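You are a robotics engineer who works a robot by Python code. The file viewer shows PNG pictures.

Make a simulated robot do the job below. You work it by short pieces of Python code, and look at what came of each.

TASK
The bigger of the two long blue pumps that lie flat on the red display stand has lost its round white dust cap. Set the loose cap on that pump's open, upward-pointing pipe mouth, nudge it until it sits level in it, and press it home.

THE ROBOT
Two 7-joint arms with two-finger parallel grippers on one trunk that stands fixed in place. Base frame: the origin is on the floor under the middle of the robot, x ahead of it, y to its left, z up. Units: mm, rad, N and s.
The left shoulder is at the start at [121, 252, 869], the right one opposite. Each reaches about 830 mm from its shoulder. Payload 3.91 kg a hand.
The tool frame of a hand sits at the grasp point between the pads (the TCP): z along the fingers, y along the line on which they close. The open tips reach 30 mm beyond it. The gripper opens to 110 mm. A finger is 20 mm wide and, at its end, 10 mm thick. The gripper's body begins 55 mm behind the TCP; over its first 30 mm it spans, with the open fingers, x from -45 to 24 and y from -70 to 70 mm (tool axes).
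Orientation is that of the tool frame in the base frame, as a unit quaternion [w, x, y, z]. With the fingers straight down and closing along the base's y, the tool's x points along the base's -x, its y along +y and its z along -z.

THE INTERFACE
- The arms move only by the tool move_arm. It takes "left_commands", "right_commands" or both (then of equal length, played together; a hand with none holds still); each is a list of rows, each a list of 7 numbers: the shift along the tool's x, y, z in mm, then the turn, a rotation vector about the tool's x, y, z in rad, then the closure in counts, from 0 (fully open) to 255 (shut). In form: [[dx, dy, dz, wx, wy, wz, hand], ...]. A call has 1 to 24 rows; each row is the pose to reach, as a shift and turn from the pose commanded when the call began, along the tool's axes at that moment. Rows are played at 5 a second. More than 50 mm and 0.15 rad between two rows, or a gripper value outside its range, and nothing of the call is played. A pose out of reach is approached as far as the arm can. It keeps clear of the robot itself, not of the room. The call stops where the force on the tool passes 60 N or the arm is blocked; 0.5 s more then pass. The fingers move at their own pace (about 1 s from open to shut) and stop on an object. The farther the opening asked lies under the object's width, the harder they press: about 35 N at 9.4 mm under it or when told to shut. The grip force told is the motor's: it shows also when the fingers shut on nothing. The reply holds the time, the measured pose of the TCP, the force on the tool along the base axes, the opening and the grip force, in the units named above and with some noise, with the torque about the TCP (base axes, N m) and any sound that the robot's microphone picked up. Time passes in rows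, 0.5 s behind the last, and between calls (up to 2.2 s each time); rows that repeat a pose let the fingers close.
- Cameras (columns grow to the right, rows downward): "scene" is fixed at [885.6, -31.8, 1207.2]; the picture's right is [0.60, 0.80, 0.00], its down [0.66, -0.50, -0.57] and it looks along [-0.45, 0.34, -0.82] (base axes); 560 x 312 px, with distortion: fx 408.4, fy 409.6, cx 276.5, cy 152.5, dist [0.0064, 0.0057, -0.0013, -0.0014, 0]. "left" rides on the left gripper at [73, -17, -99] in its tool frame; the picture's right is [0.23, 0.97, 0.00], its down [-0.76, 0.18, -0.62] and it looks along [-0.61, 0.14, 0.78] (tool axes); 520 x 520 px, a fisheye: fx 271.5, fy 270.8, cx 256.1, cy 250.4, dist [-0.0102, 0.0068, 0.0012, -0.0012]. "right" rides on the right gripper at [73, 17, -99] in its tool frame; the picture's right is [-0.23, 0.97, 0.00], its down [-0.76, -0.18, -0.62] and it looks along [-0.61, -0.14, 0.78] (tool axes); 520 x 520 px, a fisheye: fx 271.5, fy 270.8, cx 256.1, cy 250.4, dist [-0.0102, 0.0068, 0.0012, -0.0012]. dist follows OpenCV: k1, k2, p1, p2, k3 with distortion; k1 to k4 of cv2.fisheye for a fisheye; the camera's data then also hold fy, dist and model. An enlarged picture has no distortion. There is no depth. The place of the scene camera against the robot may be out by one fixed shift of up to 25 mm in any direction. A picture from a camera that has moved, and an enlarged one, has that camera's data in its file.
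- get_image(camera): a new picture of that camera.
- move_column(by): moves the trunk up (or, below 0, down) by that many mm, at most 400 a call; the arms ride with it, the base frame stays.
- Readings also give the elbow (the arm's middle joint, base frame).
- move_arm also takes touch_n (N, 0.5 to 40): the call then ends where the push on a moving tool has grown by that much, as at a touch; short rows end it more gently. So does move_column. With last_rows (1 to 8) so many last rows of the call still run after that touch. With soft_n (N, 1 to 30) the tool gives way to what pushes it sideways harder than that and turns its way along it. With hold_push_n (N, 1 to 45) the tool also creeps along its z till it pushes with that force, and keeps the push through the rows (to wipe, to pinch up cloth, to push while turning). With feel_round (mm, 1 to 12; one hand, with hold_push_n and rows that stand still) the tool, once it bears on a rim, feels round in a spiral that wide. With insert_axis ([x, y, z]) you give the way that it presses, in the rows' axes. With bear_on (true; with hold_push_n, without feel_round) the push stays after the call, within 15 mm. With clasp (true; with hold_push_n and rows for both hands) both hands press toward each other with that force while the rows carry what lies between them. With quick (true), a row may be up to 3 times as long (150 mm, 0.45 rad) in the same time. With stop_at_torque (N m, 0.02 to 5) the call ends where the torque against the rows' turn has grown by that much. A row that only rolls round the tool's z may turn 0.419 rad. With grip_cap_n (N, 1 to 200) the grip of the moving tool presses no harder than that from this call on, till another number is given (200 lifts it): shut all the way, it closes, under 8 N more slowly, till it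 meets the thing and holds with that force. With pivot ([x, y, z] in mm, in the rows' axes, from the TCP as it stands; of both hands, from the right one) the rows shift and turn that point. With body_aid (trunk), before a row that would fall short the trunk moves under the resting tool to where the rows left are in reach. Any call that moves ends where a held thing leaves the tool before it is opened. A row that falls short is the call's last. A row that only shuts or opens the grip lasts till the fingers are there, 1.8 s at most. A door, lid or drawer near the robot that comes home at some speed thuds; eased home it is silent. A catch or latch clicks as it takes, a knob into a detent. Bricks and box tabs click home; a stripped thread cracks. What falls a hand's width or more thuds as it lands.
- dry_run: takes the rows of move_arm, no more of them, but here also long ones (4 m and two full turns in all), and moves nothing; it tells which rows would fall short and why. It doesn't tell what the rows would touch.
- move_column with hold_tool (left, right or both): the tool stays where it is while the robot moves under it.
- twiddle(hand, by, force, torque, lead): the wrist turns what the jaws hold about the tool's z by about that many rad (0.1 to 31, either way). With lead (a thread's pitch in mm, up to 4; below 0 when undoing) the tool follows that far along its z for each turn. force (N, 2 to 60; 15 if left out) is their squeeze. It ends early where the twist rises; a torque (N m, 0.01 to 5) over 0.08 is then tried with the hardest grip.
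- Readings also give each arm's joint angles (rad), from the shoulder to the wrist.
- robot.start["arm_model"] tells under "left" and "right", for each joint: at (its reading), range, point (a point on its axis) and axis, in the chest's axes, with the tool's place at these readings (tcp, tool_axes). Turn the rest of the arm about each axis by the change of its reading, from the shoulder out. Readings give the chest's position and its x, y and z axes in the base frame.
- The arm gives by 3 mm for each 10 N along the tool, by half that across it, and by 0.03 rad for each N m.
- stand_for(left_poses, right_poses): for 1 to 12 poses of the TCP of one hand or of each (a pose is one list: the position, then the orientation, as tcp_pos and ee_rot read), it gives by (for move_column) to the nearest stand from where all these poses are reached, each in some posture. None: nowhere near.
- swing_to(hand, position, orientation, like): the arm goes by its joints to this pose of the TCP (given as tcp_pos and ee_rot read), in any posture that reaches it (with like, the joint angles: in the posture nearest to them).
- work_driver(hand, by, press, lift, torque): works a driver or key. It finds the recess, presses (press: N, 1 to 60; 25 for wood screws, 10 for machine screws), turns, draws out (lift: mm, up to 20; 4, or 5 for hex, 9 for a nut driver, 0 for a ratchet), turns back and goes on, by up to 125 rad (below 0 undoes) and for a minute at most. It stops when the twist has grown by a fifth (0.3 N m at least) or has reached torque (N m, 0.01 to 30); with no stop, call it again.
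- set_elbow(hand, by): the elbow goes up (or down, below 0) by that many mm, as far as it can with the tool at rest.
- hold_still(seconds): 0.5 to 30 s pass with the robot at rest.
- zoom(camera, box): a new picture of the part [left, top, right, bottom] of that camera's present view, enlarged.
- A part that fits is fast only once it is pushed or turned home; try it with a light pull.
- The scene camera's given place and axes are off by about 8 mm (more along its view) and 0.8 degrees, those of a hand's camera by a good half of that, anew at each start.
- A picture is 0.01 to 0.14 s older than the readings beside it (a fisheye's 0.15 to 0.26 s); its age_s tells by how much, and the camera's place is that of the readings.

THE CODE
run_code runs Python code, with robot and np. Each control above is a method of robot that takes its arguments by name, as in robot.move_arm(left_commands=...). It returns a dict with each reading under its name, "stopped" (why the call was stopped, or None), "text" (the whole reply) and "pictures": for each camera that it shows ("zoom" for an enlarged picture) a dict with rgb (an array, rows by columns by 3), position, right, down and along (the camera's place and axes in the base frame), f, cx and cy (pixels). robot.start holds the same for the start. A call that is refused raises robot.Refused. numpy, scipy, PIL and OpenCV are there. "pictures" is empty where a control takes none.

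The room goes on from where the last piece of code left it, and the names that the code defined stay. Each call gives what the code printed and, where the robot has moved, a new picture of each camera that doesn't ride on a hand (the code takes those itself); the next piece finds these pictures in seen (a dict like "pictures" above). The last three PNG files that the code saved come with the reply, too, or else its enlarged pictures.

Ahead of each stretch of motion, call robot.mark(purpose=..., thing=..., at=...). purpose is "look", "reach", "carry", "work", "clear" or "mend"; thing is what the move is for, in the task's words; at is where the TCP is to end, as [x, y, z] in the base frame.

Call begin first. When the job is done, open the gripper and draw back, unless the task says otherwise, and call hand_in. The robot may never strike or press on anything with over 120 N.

Request:
begin()

```text
The code runs in /workdir/runs/start0.
t: 0.0
left_tcp_pos: [406.0, 422.7, 688.1]
left_ee_rot: [0.0, 0.0, 1.0, 0.0]
left_force: [0.0, -0.2, 0.0]
left_torque: [0.02, 0.0, 0.04]
left_opening: 109.7
left_gripper_force: 0.1
left_joint angles: [0.777, 1.306, 0.162, 2.243, 1.477, -1.883, 0.641]
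left_elbow: [151.0, 575.6, 790.1]
right_tcp_pos: [508.6, 71.3, 791.3]
right_ee_rot: [0.0, -0.001, 1.0, 0.001]
right_force: [0.2, 0.0, 0.0]
right_torque: [0.0, 0.02, -0.01]
right_opening: 110.2
right_gripper_force: 0.0
right_joint angles: [2.426, 0.002, -1.358, 1.457, -1.485, 1.794, -1.663]
right_elbow: [451.0, -220.5, 911.5]
trunk travel left (down, up): [-135.0, 379.0]
chest position: [106.0, 0.7, 883.8]
chest axes: [[0.7331, 0.0001, -0.6802], [-0.0002, 1.0, 0.0], [0.6802, 0.0001, 0.7331]]
at 0 s; pictures: scene
```

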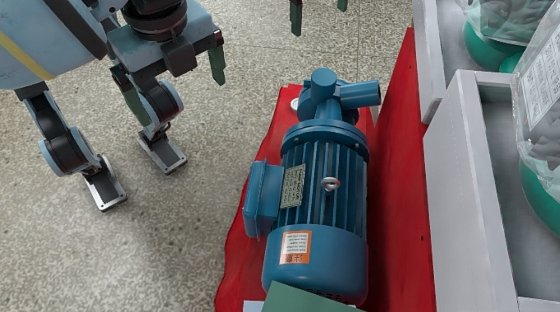

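```python
from PIL import Image
print(robot.start.keys())
print(robot.start['arm_model'])
def save(p,name,scale=1):
    im=Image.fromarray(np.asarray(p['rgb']).astype(np.uint8))
    if scale!=1: im=im.resize((int(im.width*scale),int(im.height*scale)),Image.LANCZOS)
    im.save(name)
P={}
for c in ['scene','left','right']:
    r=robot.get_image(camera=c)
    P[c]=r['pictures'][c]
    print({k:v for k,v in P[c].items() if k!='rgb'})
    save(P[c],c+'.png',2)
```

```text
dict_keys(['stopped', 'text', 't', 'left_tcp_pos', 'left_ee_rot', 'left_force', 'left_torque', 'left_opening', 'left_gripper_force', 'left_joint angles', 'left_elbow', 'right_tcp_pos', 'right_ee_rot', 'right_force', 'right_torque', 'right_opening', 'right_gripper_force', 'right_joint angles', 'right_elbow', 'trunk travel left (down, up)', 'chest position', 'chest axes', 'pictures', 'arm_model'])
{'left': {'at': [0.7772, 1.3062, 0.16144, 2.24292, 1.4762, -1.88286, 0.64019], 'range': [[-1.15192, 2.96706], [-0.40143, 2.56563], [-2.56563, 2.56563], [0.03491, 2.51327], [-2.86234, 2.86234], [-2.00713, 2.00713], [-3.00197, 3.00197]], 'point': [[20.0, 182.0, 0.0], [20.0, 252.0, 0.0], [38.3, 348.4, -18.6], [98.9, 574.5, -38.0], [148.8, 542.1, 45.8], [222.2, 423.4, 201.3], [259.6, 423.4, 161.0]], 'axis': [[0.0, -1.0, 0.0], [0.7128, 0.0, 0.7013], [-0.1835, -0.9652, 0.1865], [0.7827, -0.2582, -0.5663], [-0.3511, 0.5681, -0.7443], [-0.4377, -0.8023, -0.4059], [-0.68, 0.0, 0.7332]], 'slides': [False, False, False, False, False, False, False], 'tcp': [351.4, 423.4, 62.0], 'tool_axes': [[-0.7332, -0.0006, -0.68], [-0.0004, 1.0, -0.0004], [0.68, 0.0, -0.7332]]}, 'right': {'at': [2.42618, 0.00087, -1.35804, 1.45735, -1.4858, 1.7935, -1.66417], 'range': [[-1.15192, 2.96706], [-0.40143, 2.56563], [-2.56563, 2.56563], [0.03491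, 2.51327], [-2.86234, 2.86234], [-2.00713, 2.00713], [-3.00197, 3.00197]], 'point': [[20.0, -182.0, 0.0], [20.0, -252.0, 0.0], [85.5, -252.1, 75.4], [233.5, -223.0, 255.4], [245.4, -130.9, 299.4], [228.0, 72.0, 346.1], [265.4, 72.0, 305.8]], 'axis': [[0.0, -1.0, 0.0], [0.7548, 0.0, -0.6559], [0.6559, -0.0009, 0.7548], [-0.738, -0.2111, 0.641], [-0.0834, 0.9711, 0.2238], [-0.7299, 0.0933, -0.6771], [0.6801, 0.0, -0.7331]], 'slides': [False, False, False, False, False, False, False], 'tcp': [357.2, 72.0, 206.8], 'tool_axes': [[-0.7331, 0.0001, -0.6801], [0.0001, 1.0, 0.0001], [0.6801, 0.0, -0.7331]]}}
{'position': array([ 885.6,  -31.8, 1207.2]), 'right': array([0.604, 0.797, 0.   ]), 'down': array([ 0.6558, -0.497 , -0.5682]), 'along': array([-0.4529,  0.3432, -0.8229]), 'f': 408.4, 'cx': 276.5, 'cy': 152.5, 'fy': 409.6, 'dist': array([ 0.0064,  0.0057, -0.0013, -0.0014,  0.    ]), 'model': 'radial', 'age_s': 0.094}
{'position': array([332.4, 407. , 789.3]), 'right': array([-2.281e-01,  9.737e-01,  7.000e-04]), 'down': array([0.7616, 0.178 , 0.6231]), 'along': array([ 0.6066,  0.1427, -0.7821]), 'f': 271.5, 'cx': 256.1, 'cy': 250.4, 'fy': 270.8, 'dist': array([-0.0102,  0.0068,  0.0012, -0.0012]), 'model': 'fisheye', 'age_s': 0.226}
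{'position': array([435.8,  89. , 890.8]), 'right': array([ 2.277e-01,  9.738e-01, -1.000e-04]), 'down': array([ 0.7611, -0.1779,  0.6238]), 'along': array([ 0.6074, -0.1421, -0.7816]), 'f': 271.5, 'cx': 256.1, 'cy': 250.4, 'fy': 270.8, 'dist': array([-0.0102,  0.0068,  0.0012, -0.0012]), 'model': 'fisheye', 'age_s': 0.172}
at 0 s; pictures: scene.png, left.png, right.png
```

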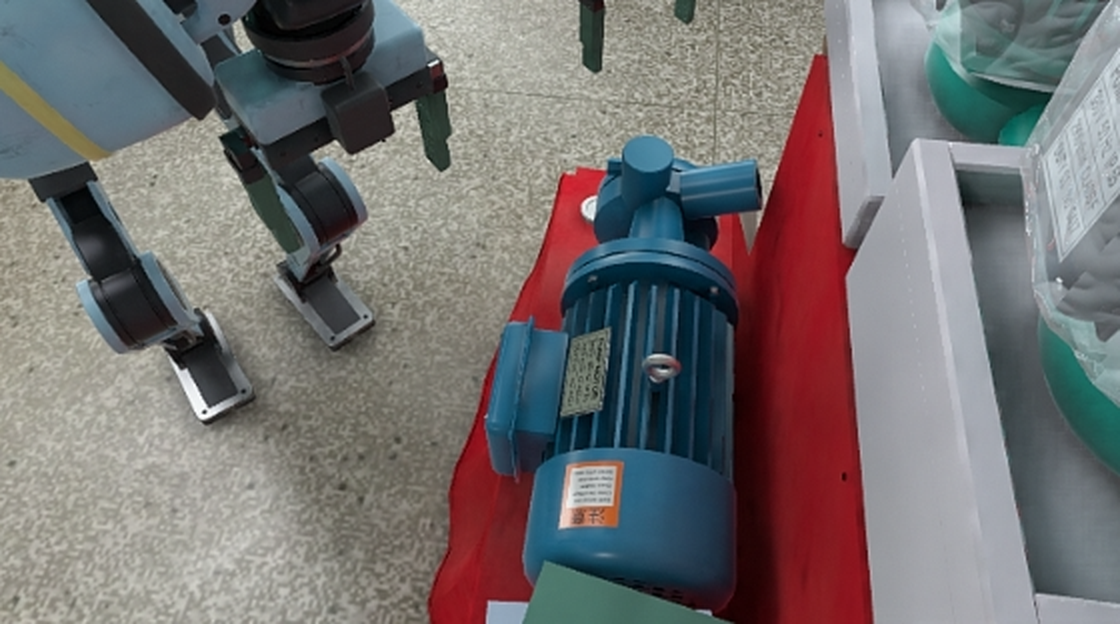

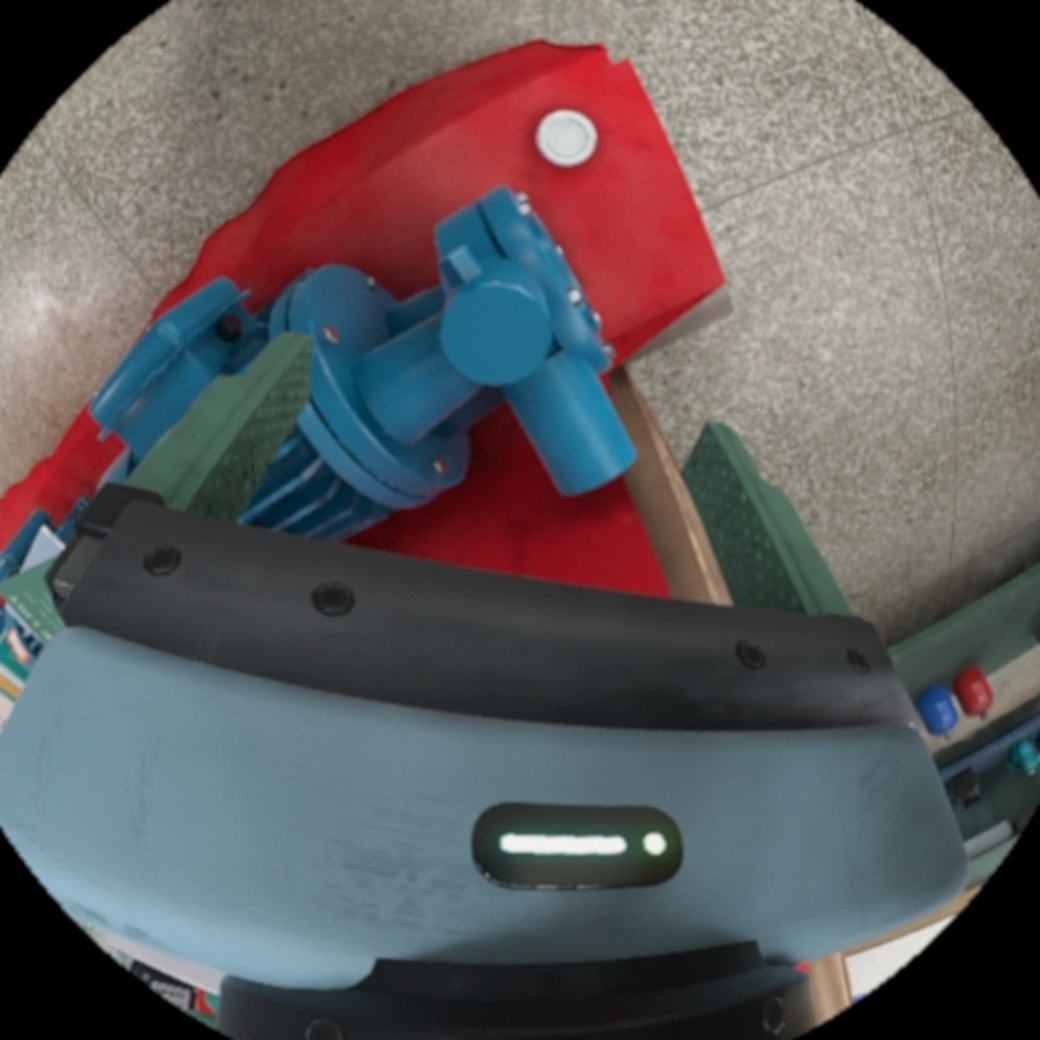

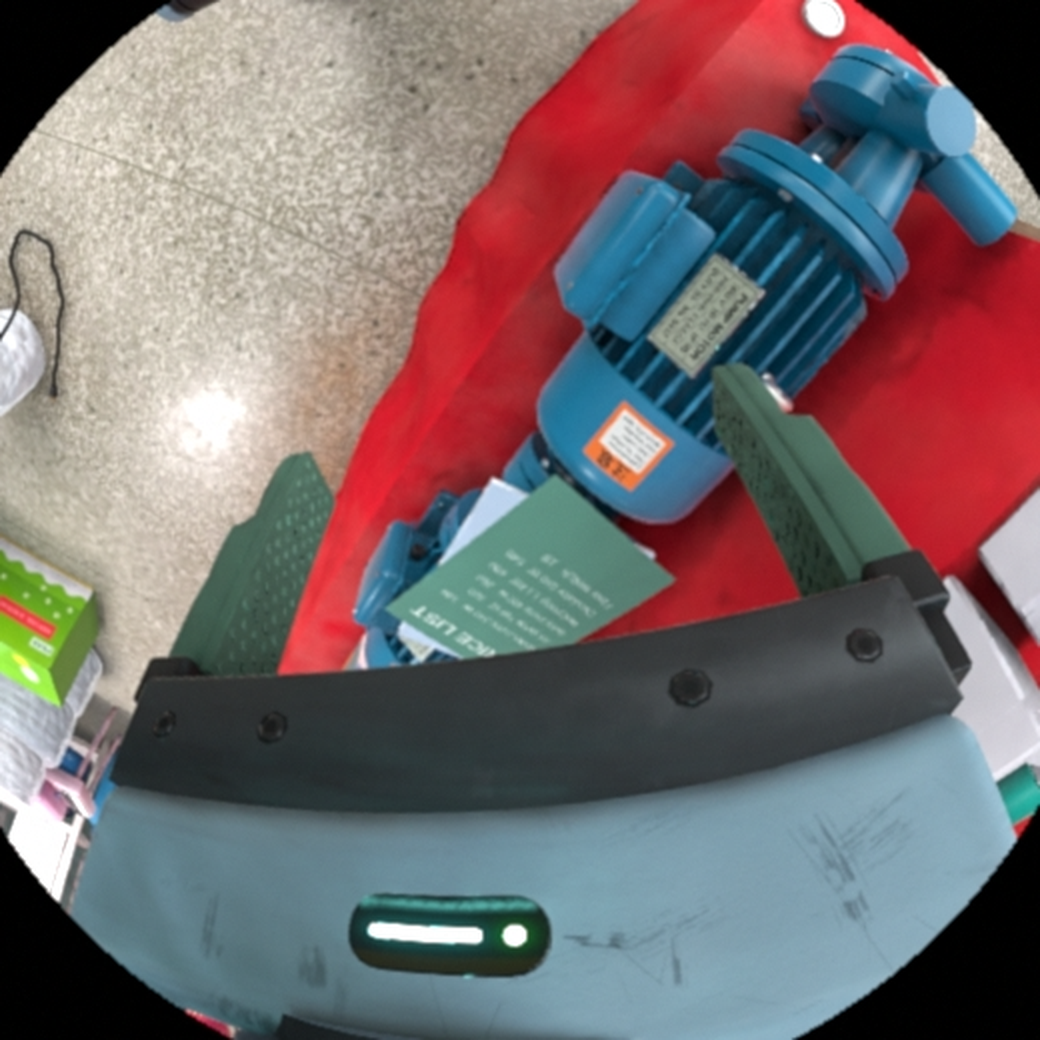

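```python
Z={}
def zoom(cam,box,name,scale=1):
    r=robot.zoom(camera=cam,box=box)
    p=r['pictures']['zoom']; Z[name]=p
    print(name,p['rgb'].shape,{k:v for k,v in p.items() if k!='rgb'})
    save(p,name+'.png',scale); return p
zoom('left',[255,40,311,96],'l_cap')
zoom('left',[195,110,325,240],'l_pipe')
zoom('scene',[280,55,390,135],'s_pipe')
```

```text
l_cap (520, 520, 3) {'position': array([332.4, 407. , 789.3]), 'right': array([-2.281e-01,  9.737e-01,  7.000e-04]), 'down': array([0.7616, 0.178 , 0.6231]), 'along': array([ 0.6066,  0.1427, -0.7821]), 'f': 1425.6, 'cx': 76.6, 'cy': 1436.9, 'age_s': 0.226}
l_pipe (520, 520, 3) {'position': array([332.4, 407. , 789.3]), 'right': array([-2.281e-01,  9.737e-01,  7.000e-04]), 'down': array([0.7616, 0.178 , 0.6231]), 'along': array([ 0.6066,  0.1427, -0.7821]), 'f': 947.9, 'cx': 243.7, 'cy': 556.1, 'age_s': 0.226}
s_pipe (312, 560, 3) {'position': array([ 885.6,  -31.8, 1207.2]), 'right': array([0.604, 0.797, 0.   ]), 'down': array([ 0.6558, -0.497 , -0.5682]), 'along': array([-0.4529,  0.3432, -0.8229]), 'f': 1597.9, 'cx': 50.8, 'cy': 379.8, 'age_s': 0.094}
at 0 s; pictures: l_cap.png, l_pipe.png, s_pipe.png
```

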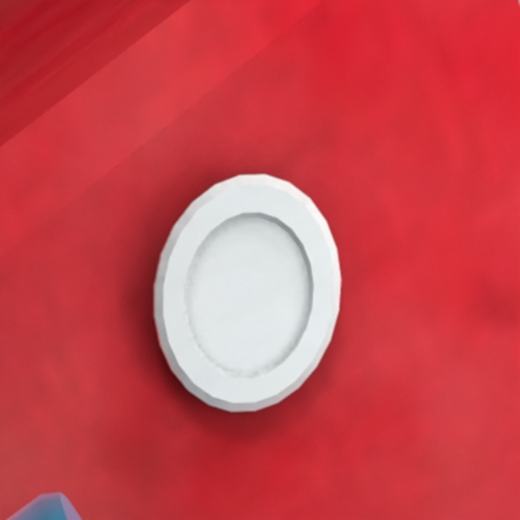

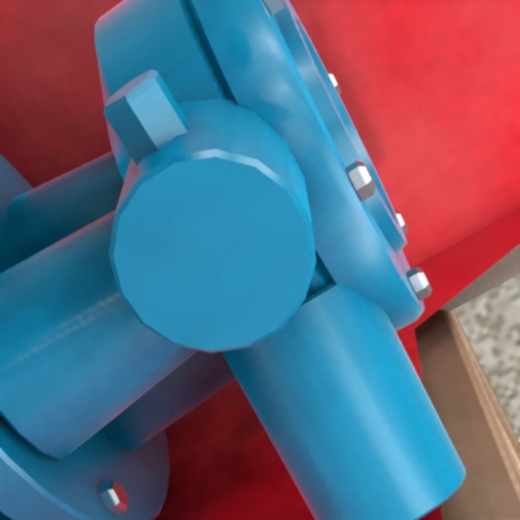

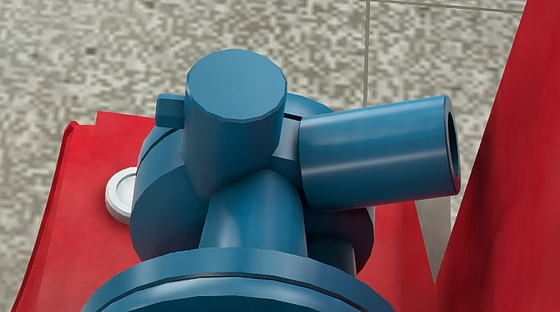

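```python
import cv2
def ray(p,u,v):
    f=p['f']; fy=p.get('fy',f)
    K=np.array([[f,0,p['cx']],[0,fy,p['cy']],[0,0,1.]])
    pt=np.array([[[u,v]]],float)
    m=p.get('model')
    if m=='fisheye':
        x=(u-p['cx'])/f; y=(v-p['cy'])/fy; td=np.hypot(x,y); k=p['dist']; th=td
        for i in range(20): th=td/(1+k[0]*th**2+k[1]*th**4+k[2]*th**6+k[3]*th**8)
        d=np.array([np.sin(th)*x/td,np.sin(th)*y/td,np.cos(th)])
    elif m=='radial':
        x,y=cv2.undistortPoints(pt,K,np.array(p['dist']))[0,0]; d=np.array([x,y,1])
    else:
        d=np.array([(u-p['cx'])/f,(v-p['cy'])/fy,1])
    D=d[0]*np.array(p['right'])+d[1]*np.array(p['down'])+d[2]*np.array(p['along'])
    return np.array(p['position'],float),D/np.linalg.norm(D)
def proj(p,X):
    X=np.atleast_2d(X)-np.array(p['position'])
    c=np.stack([X@p['right'],X@p['down'],X@p['along']],1)
    f=p['f']; fy=p.get('fy',f); m=p.get('model')
    if m=='fisheye':
        r=np.hypot(c[:,0],c[:,1]); th=np.arctan2(r,c[:,2]); k=p['dist']
        td=th*(1+k[0]*th**2+k[1]*th**4+k[2]*th**6+k[3]*th**8)
        return np.stack([p['cx']+f*td*c[:,0]/r,p['cy']+fy*td*c[:,1]/r],1)
    if m=='radial':
        K=np.array([[f,0,p['cx']],[0,fy,p['cy']],[0,0,1.]])
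        return cv2.projectPoints(c,np.zeros(3),np.zeros(3),K,np.array(p['dist']))[0][:,0]
    return np.stack([p['cx']+f*c[:,0]/c[:,2],p['cy']+fy*c[:,1]/c[:,2]],1)
def tri(rs):
    A=np.zeros((3,3));b=np.zeros(3)
    for o,d in rs:
        M=np.eye(3)-np.outer(d,d);A+=M;b+=M@o
    X=np.linalg.solve(A,b)
    return X,[round(float(np.linalg.norm(np.cross(X-o,d))),1) for o,d in rs]
def onz(r,z):
    o,d=r; return o+d*(z-o[2])/d[2]
np.set_printoptions(precision=2,suppress=True)
print('flat',tri([ray(Z['l_pipe'],212,254),ray(Z['s_pipe'],236,84),ray(P['right'],475,60)]))
print('cap',tri([ray(Z['l_cap'],249,292),ray(P['right'],412,8)]))
print('mouth',tri([ray(P['left'],300,236),ray(Z['s_pipe'],452,145),ray(P['right'],499,114)]))
zoom('right',[400,0,520,130],'r_pipe')
zoom('right',[150,200,350,350],'r_small')
zoom('left',[240,160,340,260],'l_mouth')
```

```text
flat (array([430.75, 426.74, 547.7 ]), [9.1, 21.1, 15.6])
cap (array([322.42, 451.72, 308.85]), [2.3, 2.3])
mouth (array([521.85, 516.73, 514.87]), [13.3, 22.0, 12.9])
r_pipe (520, 520, 3) {'position': array([435.8,  89. , 890.8]), 'right': array([ 0.23,  0.97, -0.  ]), 'down': array([ 0.76, -0.18,  0.62]), 'along': array([ 0.61, -0.14, -0.78]), 'f': 323.0, 'cx': -172.9, 'cy': 692.5, 'age_s': 0.172}
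r_small (520, 520, 3) {'position': array([435.8,  89. , 890.8]), 'right': array([ 0.23,  0.97, -0.  ]), 'down': array([ 0.76, -0.18,  0.62]), 'along': array([ 0.61, -0.14, -0.78]), 'f': 638.6, 'cx': 277.4, 'cy': 192.8, 'age_s': 0.172}
l_mouth (520, 520, 3) {'position': array([332.4, 407. , 789.3]), 'right': array([-0.23,  0.97,  0.  ]), 'down': array([0.76, 0.18, 0.62]), 'along': array([ 0.61,  0.14, -0.78]), 'f': 1312.0, 'cx': 81.7, 'cy': 471.4, 'age_s': 0.226}
at 0 s; pictures: r_pipe.png, r_small.png, l_mouth.png
```

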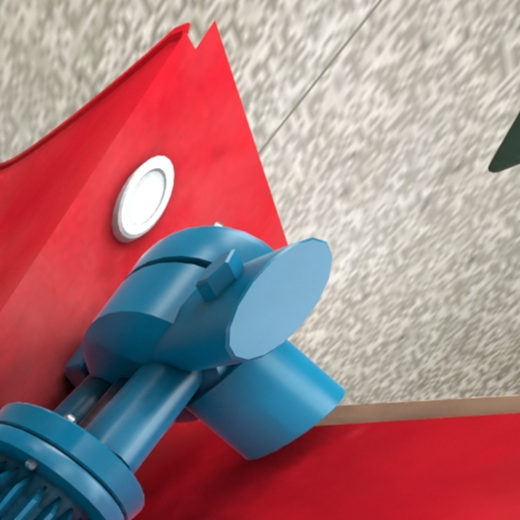

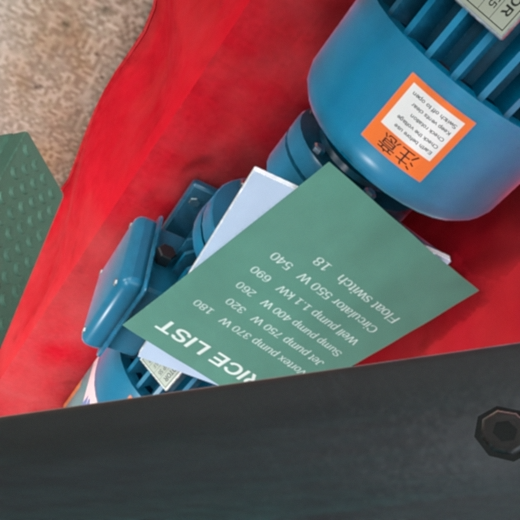

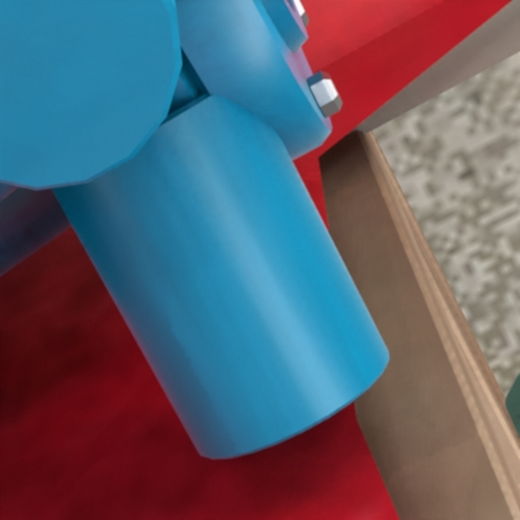

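```python
zoom('scene',[283,90,323,118],'s_cap',2)
zoom('right',[395,0,430,25],'r_cap',2)
zoom('left',[210,128,286,204],'l_top',2)
```

```text
s_cap (312, 560, 3) {'position': array([ 885.6,  -31.8, 1207.2]), 'right': array([0.6, 0.8, 0. ]), 'down': array([ 0.66, -0.5 , -0.57]), 'along': array([-0.45,  0.34, -0.82]), 'f': 4563.4, 'cx': -16.3, 'cy': 696.0, 'age_s': 0.094}
r_cap (520, 520, 3) {'position': array([435.8,  89. , 890.8]), 'right': array([ 0.23,  0.97, -0.  ]), 'down': array([ 0.76, -0.18,  0.62]), 'along': array([ 0.61, -0.14, -0.78]), 'f': 381.4, 'cx': -298.2, 'cy': 817.7, 'age_s': 0.172}
l_top (520, 520, 3) {'position': array([332.4, 407. , 789.3]), 'right': array([-0.23,  0.97,  0.  ]), 'down': array([0.76, 0.18, 0.62]), 'along': array([ 0.61,  0.14, -0.78]), 'f': 1631.1, 'cx': 313.3, 'cy': 802.4, 'age_s': 0.226}
at 0 s; pictures: s_cap.png, r_cap.png, l_top.png
```

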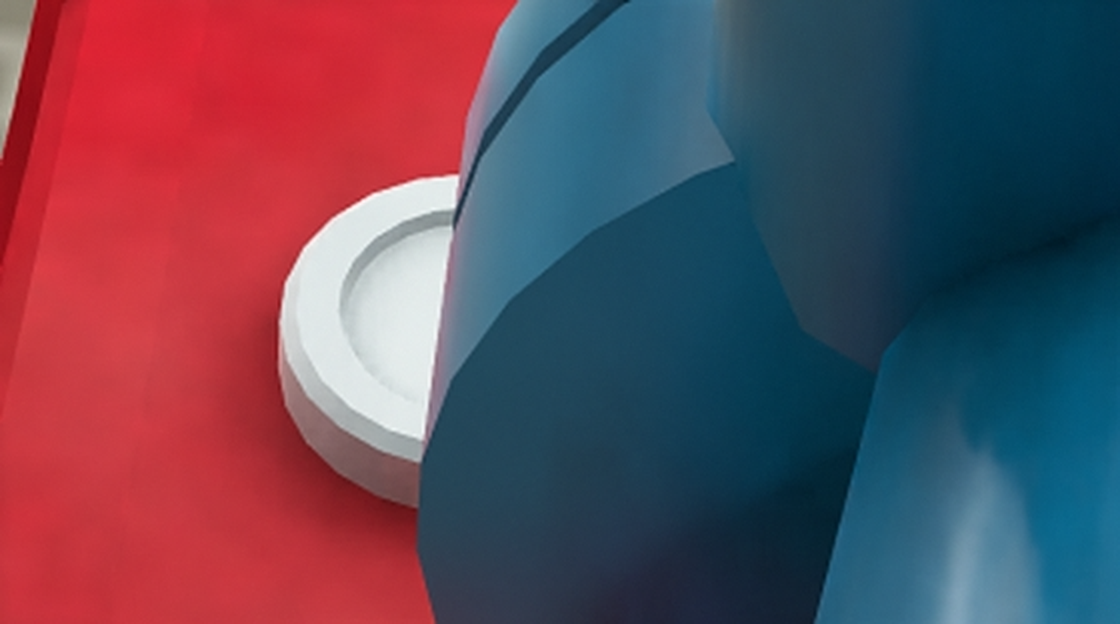

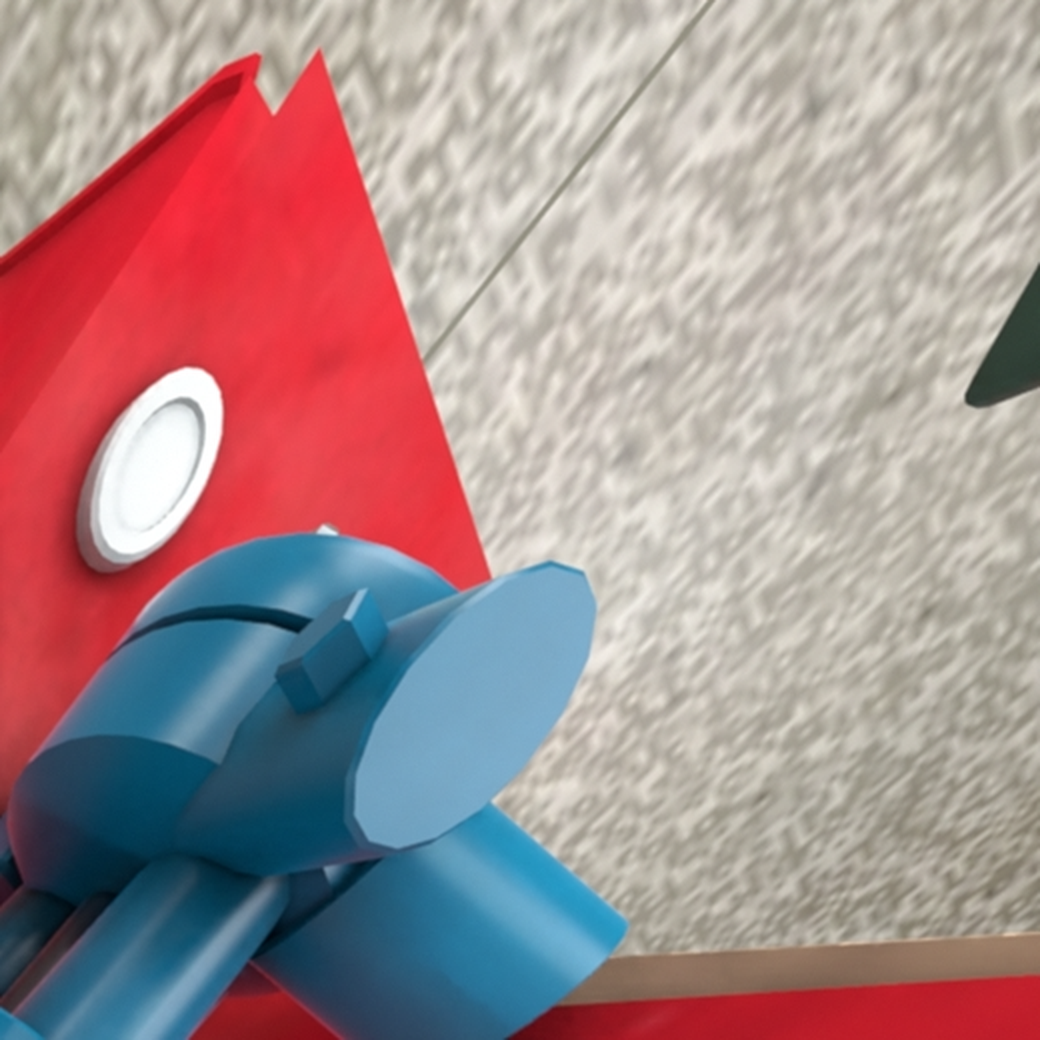

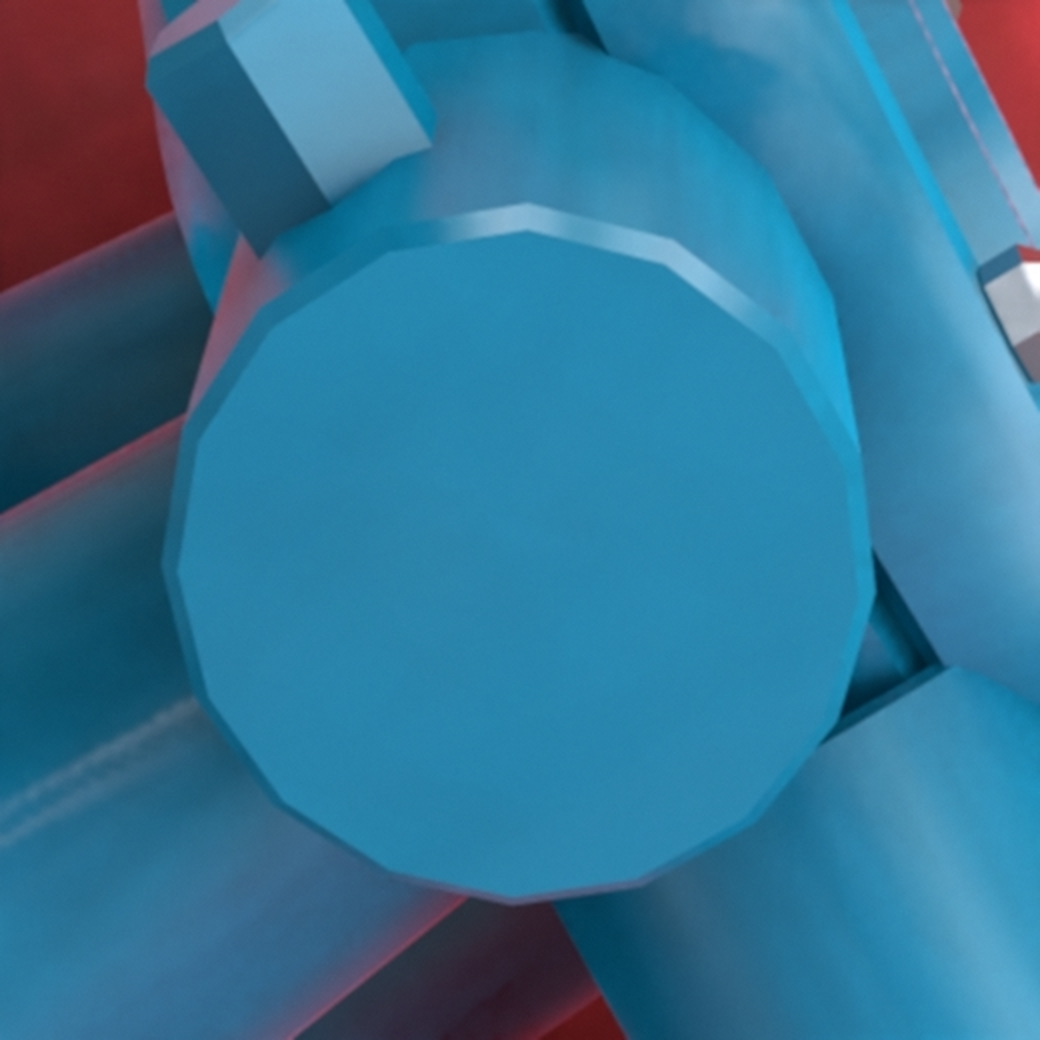

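```python
def circ(pts):
    pts=np.array(pts)[:,:2]; A=np.c_[2*pts,np.ones(len(pts))]; s=np.linalg.lstsq(A,(pts**2).sum(1),rcond=None)[0]
    R=np.sqrt(s[2]+s[0]**2+s[1]**2); return s[:2],R,np.std(np.linalg.norm(pts-s[:2],axis=1))
def px(v,s=2): return (np.array(v,float)+0.5)/s-0.5
ltop=px([(528,231),(668,267),(778,350),(843,468),(857,598),(826,720),(750,821),(638,879),(515,897),(391,870),(281,801),(208,696),(178,570),(199,440),(274,326),(391,254)])
rtop=px([(551,563),(585,573),(596,603),(591,650),(356,780),(355,818),(370,843),(398,848),(437,837),(375,722),(412,664),(460,611),(508,576)])
for z in [520,530,540,550,560,570]:
    print(z,circ([onz(ray(Z['l_top'],*q),z) for q in ltop]),circ([onz(ray(Z['r_cap'],*q),z) for q in rtop]))
# cap inner recess edge
lc=np.array([(252,212),(283,221),(306,250),(314,288),(305,333),(280,366),(246,378),(214,368),(191,336),(184,298),(194,255),(220,222)],float)
rc=px([(186,397),(203,407),(207,435),(196,473),(168,514),(135,536),(117,527),(112,503),(122,463),(150,419)])
for z in [290,300,310,320,330]:
    print(z,circ([onz(ray(Z['l_cap'],*q),z) for q in lc]),circ([onz(ray(Z['r_cap'],*q),z) for q in rc]))
zoom('scene',[303,62,345,92],'s_top',2)
zoom('left',[261,47,305,91],'l_cap2',2)
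```

```text
520 (array([436.13, 422.18]), np.float64(28.792534858958916), np.float64(0.14239473482519927)) (array([437.74, 435.3 ]), np.float64(29.187483127945963), np.float64(0.2599025624500791))
530 (array([432.28, 421.62]), np.float64(27.723372777300778), np.float64(0.13710714719708592)) (array([437.69, 425.96]), np.float64(28.40033417627663), np.float64(0.2528933239805509))
540 (array([428.43, 421.05]), np.float64(26.654210695649144), np.float64(0.13181955956896835)) (array([437.64, 416.62]), np.float64(27.613185224609143), np.float64(0.24588408551103252))
550 (array([424.58, 420.49]), np.float64(25.585048613994598), np.float64(0.12653197194085614)) (array([437.59, 407.29]), np.float64(26.826036272932818), np.float64(0.23887484704149226))
560 (array([420.72, 419.92]), np.float64(24.51588653234328), np.float64(0.121244384312751)) (array([437.54, 397.95]), np.float64(26.038887321261946), np.float64(0.23186560857195823))
570 (array([416.87, 419.36]), np.float64(23.446724450690677), np.float64(0.11595679668461988)) (array([437.48, 388.61]), np.float64(25.2517383695953), np.float64(0.22485637010243753))
290 (array([320.76, 453.07]), np.float64(17.782670171973322), np.float64(0.12499512477960545)) (array([320.88, 467.37]), np.float64(17.949369390652837), np.float64(0.5315983303136342))
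300 (array([321.  , 452.15]), np.float64(17.42651815571543), np.float64(0.12249171751382885)) (array([322.79, 461.07]), np.float64(17.650611577886803), np.float64(0.5227501557078619))
310 (array([321.23, 451.23]), np.float64(17.070366139450066), np.float64(0.11998831024806768)) (array([324.71, 454.78]), np.float64(17.351853765133047), np.float64(0.5139019811020981))
320 (array([321.46, 450.31]), np.float64(16.714214123196772), np.float64(0.11748490298230359)) (array([326.62, 448.48]), np.float64(17.053095952361495), np.float64(0.5050538064963275))
330 (array([321.7 , 449.38]), np.float64(16.35806210693232), np.float64(0.11498149571653196)) (array([328.53, 442.18]), np.float64(16.754338139601597), np.float64(0.49620563189055145))
s_top (312, 560, 3) {'position': array([ 885.6,  -31.8, 1207.2]), 'right': array([0.6, 0.8, 0. ]), 'down': array([ 0.66, -0.5 , -0.57]), 'along': array([-0.45,  0.34, -0.82]), 'f': 4262.6, 'cx': -216.1, 'cy': 940.5, 'age_s': 0.094}
l_cap2 (520, 520, 3) {'position': array([332.4, 407. , 789.3]), 'right': array([-0.23,  0.97,  0.  ]), 'down': array([0.76, 0.18, 0.62]), 'along': array([ 0.61,  0.14, -0.78]), 'f': 1841.2, 'cx': 30.7, 'cy': 1753.7, 'age_s': 0.226}
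at 0 s; pictures: s_top.png, l_cap2.png
```

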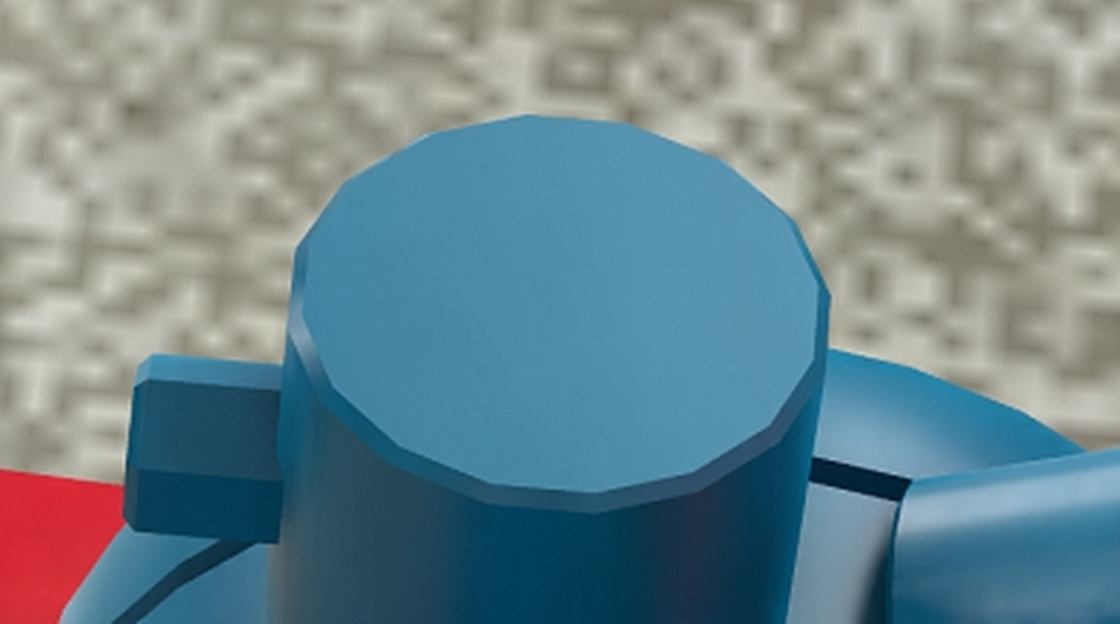

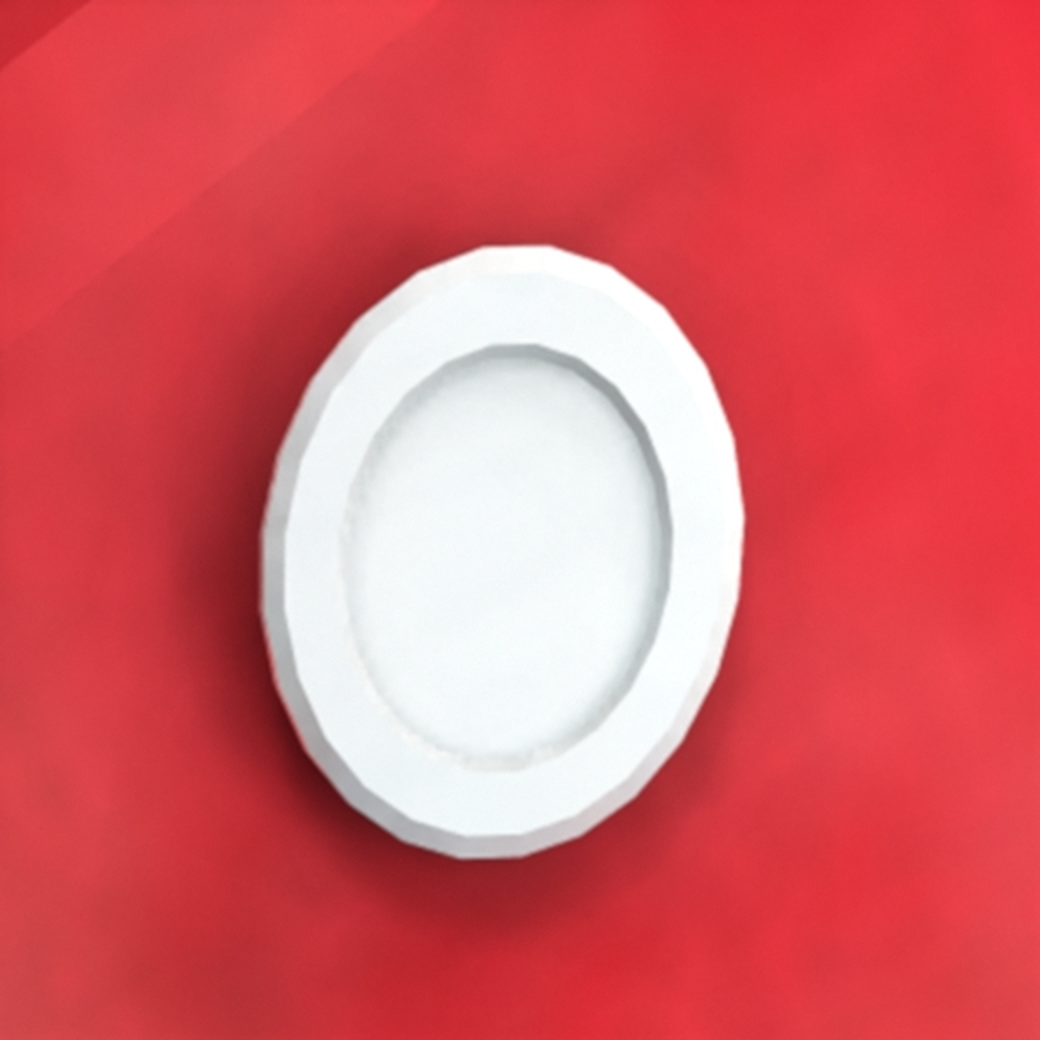

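```python
zoom('left',[205,45,345,195],'l_head',2)
zoom('right',[390,10,500,100],'r_head',2)
zoom('left',[60,110,440,330],'l_fing',2)
```

```text
l_head (520, 520, 3) {'position': array([332.4, 407. , 789.3]), 'right': array([-0.23,  0.97,  0.  ]), 'down': array([0.76, 0.18, 0.62]), 'along': array([ 0.61,  0.14, -0.78]), 'f': 654.4, 'cx': 196.8, 'cy': 655.8, 'age_s': 0.226}
r_head (520, 520, 3) {'position': array([435.8,  89. , 890.8]), 'right': array([ 0.23,  0.97, -0.  ]), 'down': array([ 0.76, -0.18,  0.62]), 'along': array([ 0.61, -0.14, -0.78]), 'f': 339.5, 'cx': -208.2, 'cy': 727.8, 'age_s': 0.172}
l_fing (520, 520, 3) {'position': array([332.4, 407. , 789.3]), 'right': array([-0.23,  0.97,  0.  ]), 'down': array([0.76, 0.18, 0.62]), 'along': array([ 0.61,  0.14, -0.78]), 'f': 270.4, 'cx': 272.3, 'cy': 306.9, 'age_s': 0.226}
at 0 s; pictures: l_head.png, r_head.png, l_fing.png
```

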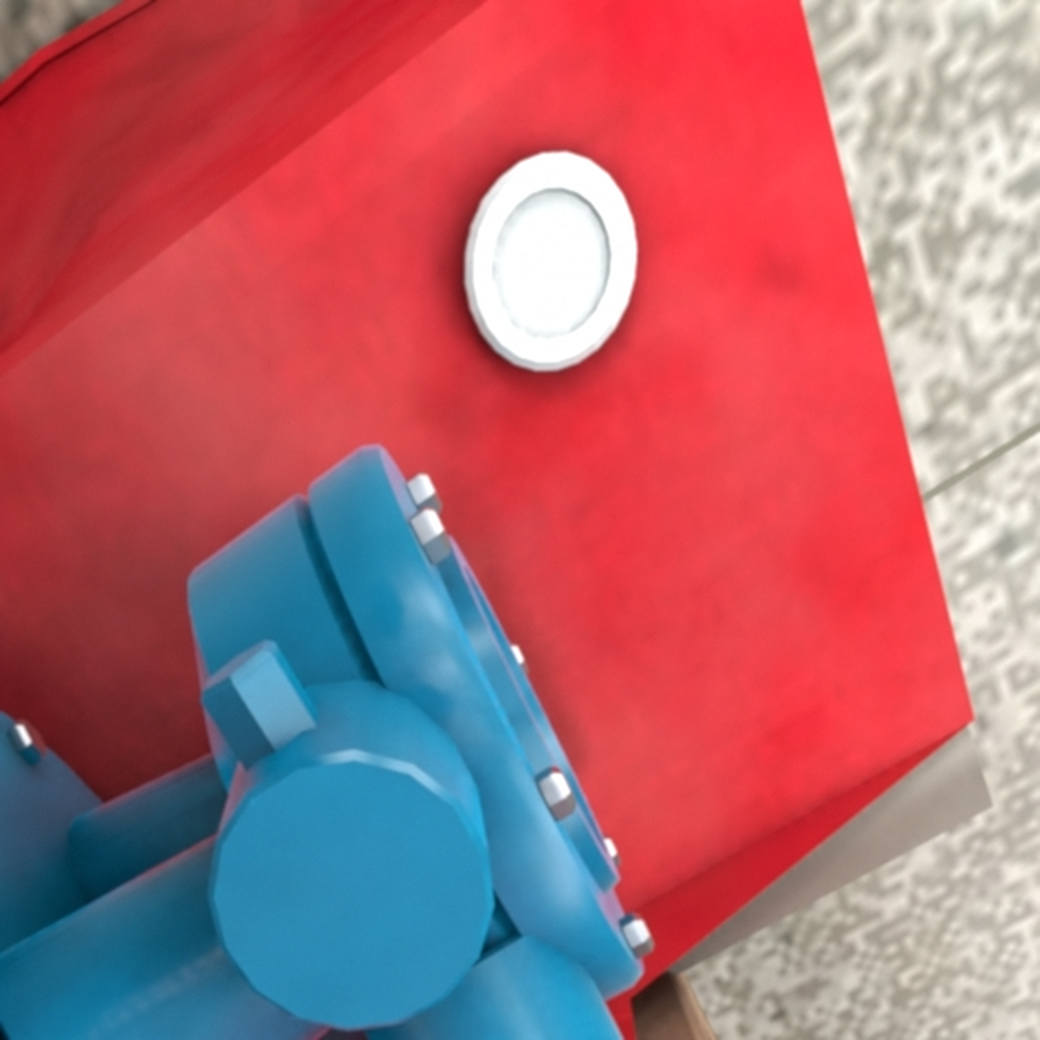

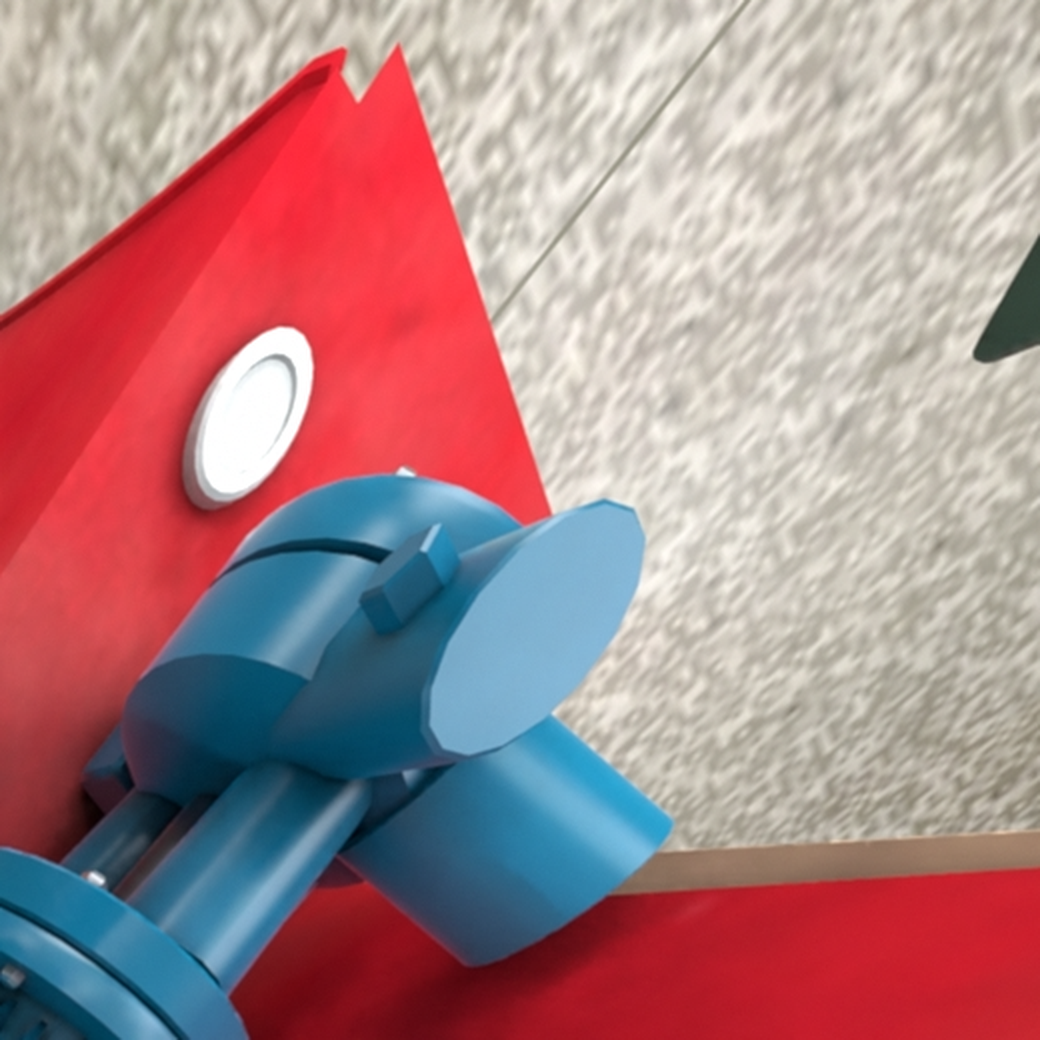

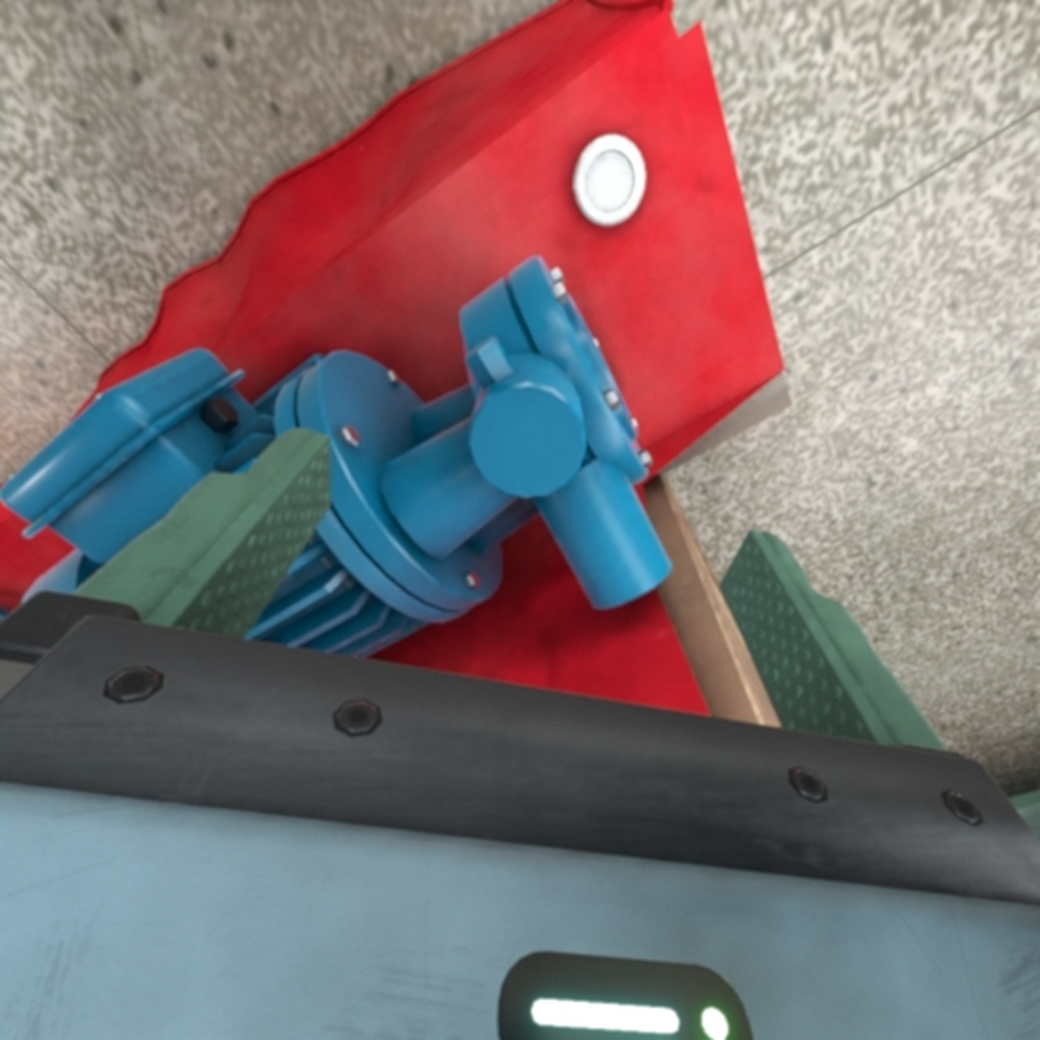

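```python
from scipy.spatial.transform import Rotation as Rot, Slerp
L=Z['l_head'];Rr=Z['r_head']
print('bolt',tri([ray(L,*px((430,520))),ray(Rr,*px((406,470)))]))
print('hex',tri([ray(L,*px((276,643))),ray(Rr,*px((441,524)))]))
for q,z in [((430,520),430),((425,485),370),((560,785),455),((640,928),425),((375,445),400),((619,878),415),((450,535),415)]:
    print(q,onz(ray(L,*px(q)),z))
for q in [(803,2),(973,718),(0,378),(480,5)]: print('edge',onz(ray(L,*px(q)),304))
# fingers in tool frame
def q2R(q): return Rot.from_quat([q[1],q[2],q[3],q[0]]).as_matrix()
def R2q(R):
    x,y,z,w=Rot.from_matrix(R).as_quat(); return [w,x,y,z]
p0=np.array(robot.start['left_tcp_pos']);R0=q2R(robot.start['left_ee_rot'])
print('cam in tool',R0.T@(P['left']['position']-p0))
for t in [(10,-55,30),(-10,-55,30),(10,55,30),(-10,55,30),(10,-65,30),(10,65,30),(0,0,30),(0,0,0)]:
    print(t,proj(Z['l_fing'],p0+R0@np.array(t))*2)
def Rdown(yaw): return Rot.from_euler('z',yaw).as_matrix()@np.diag([-1.,1,-1])
def row(pc,Rc,p,R,g): return list(map(float,Rc.T@(np.array(p)-pc)))+list(map(float,Rot.from_matrix(Rc.T@R).as_rotvec()))+[float(g)]
for yaw in [-0.9,-0.6,-0.3]:
    R=Rdown(yaw)
    r=robot.dry_run(left_commands=[row(p0,R0,p,R,80) for p in [(322,451,600),(322,451,430),(322,451,338),(322,451,590),(432,421,590),(432,421,560)]])
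    print(yaw,r['text'])
```

```text
bolt (array([375.51, 425.87, 450.41]), [2.5, 2.5])
hex (array([397.13, 399.  , 506.97]), [3.9, 3.9])
(430, 520) [375.61 426.12 430.  ]
(425, 485) [375.16 425.97 370.  ]
(560, 785) [420.09 469.93 455.  ]
(640, 928) [460.86 510.23 425.  ]
(375, 445) [366.72 410.44 400.  ]
(619, 878) [451.58 502.02 415.  ]
(450, 535) [379.4  432.54 415.  ]
edge [254.02 499.78 304.  ]
edge [405.33 631.54 304.  ]
edge [384.5  297.23 304.  ]
edge [274.   416.97 304.  ]
cam in tool [  73.6  -15.7 -101.2]
(10, -55, 30) [[333.74 453.02]]
(-10, -55, 30) [[334.35 521.99]]
(10, 55, 30) [[738.5 539.7]]
(-10, 55, 30) [[709.01 595.61]]
(10, -65, 30) [[292.24 444.14]]
(10, 65, 30) [[771.17 546.7 ]]
(0, 0, 30) [[538.84 530.95]]
(0, 0, 0) [[537.86 595.74]]
-0.9 every row is in reach
-0.6 every row is in reach
-0.3 every row is in reach
at 0 s; pictures: scene
```

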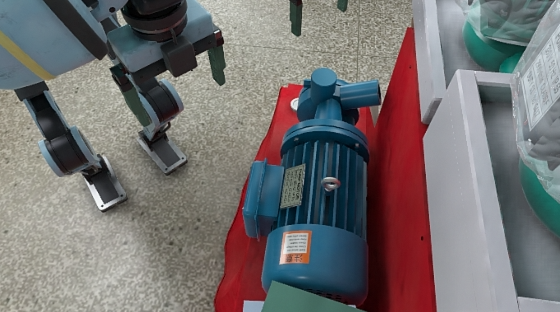

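```python
from PIL import ImageDraw
p=zoom('scene',[70,0,260,130],'s_grip',2)
pr=np.array(robot.start['right_tcp_pos']);Rg=q2R(robot.start['right_ee_rot'])
im=Image.open('s_grip.png');d=ImageDraw.Draw(im)
def poly(d,p,X,col,s=2,closed=True):
    uv=(proj(p,np.array(X))+0.5)*s-0.5
    pts=[tuple(a) for a in uv]
    d.line(pts+([pts[0]] if closed else []),fill=col,width=1)
for z in [-55,-85]:
    poly(d,p,[pr+Rg@np.array(t) for t in [(-45,-70,z),(-45,70,z),(24,70,z),(24,-70,z)]],'yellow')
for y in [-55,55]:
    poly(d,p,[pr+Rg@np.array(t) for t in [(-10,y,30),(10,y,30),(10,y,-55),(-10,y,-55)]],'red')
im.save('s_grip.png')
```

```text
s_grip (312, 560, 3) {'position': array([ 885.6,  -31.8, 1207.2]), 'right': array([0.6, 0.8, 0. ]), 'down': array([ 0.66, -0.5 , -0.57]), 'along': array([-0.45,  0.34, -0.82]), 'f': 983.9, 'cx': 547.3, 'cy': 365.3, 'age_s': 0.094}
at 0 s; pictures: s_grip.png
```

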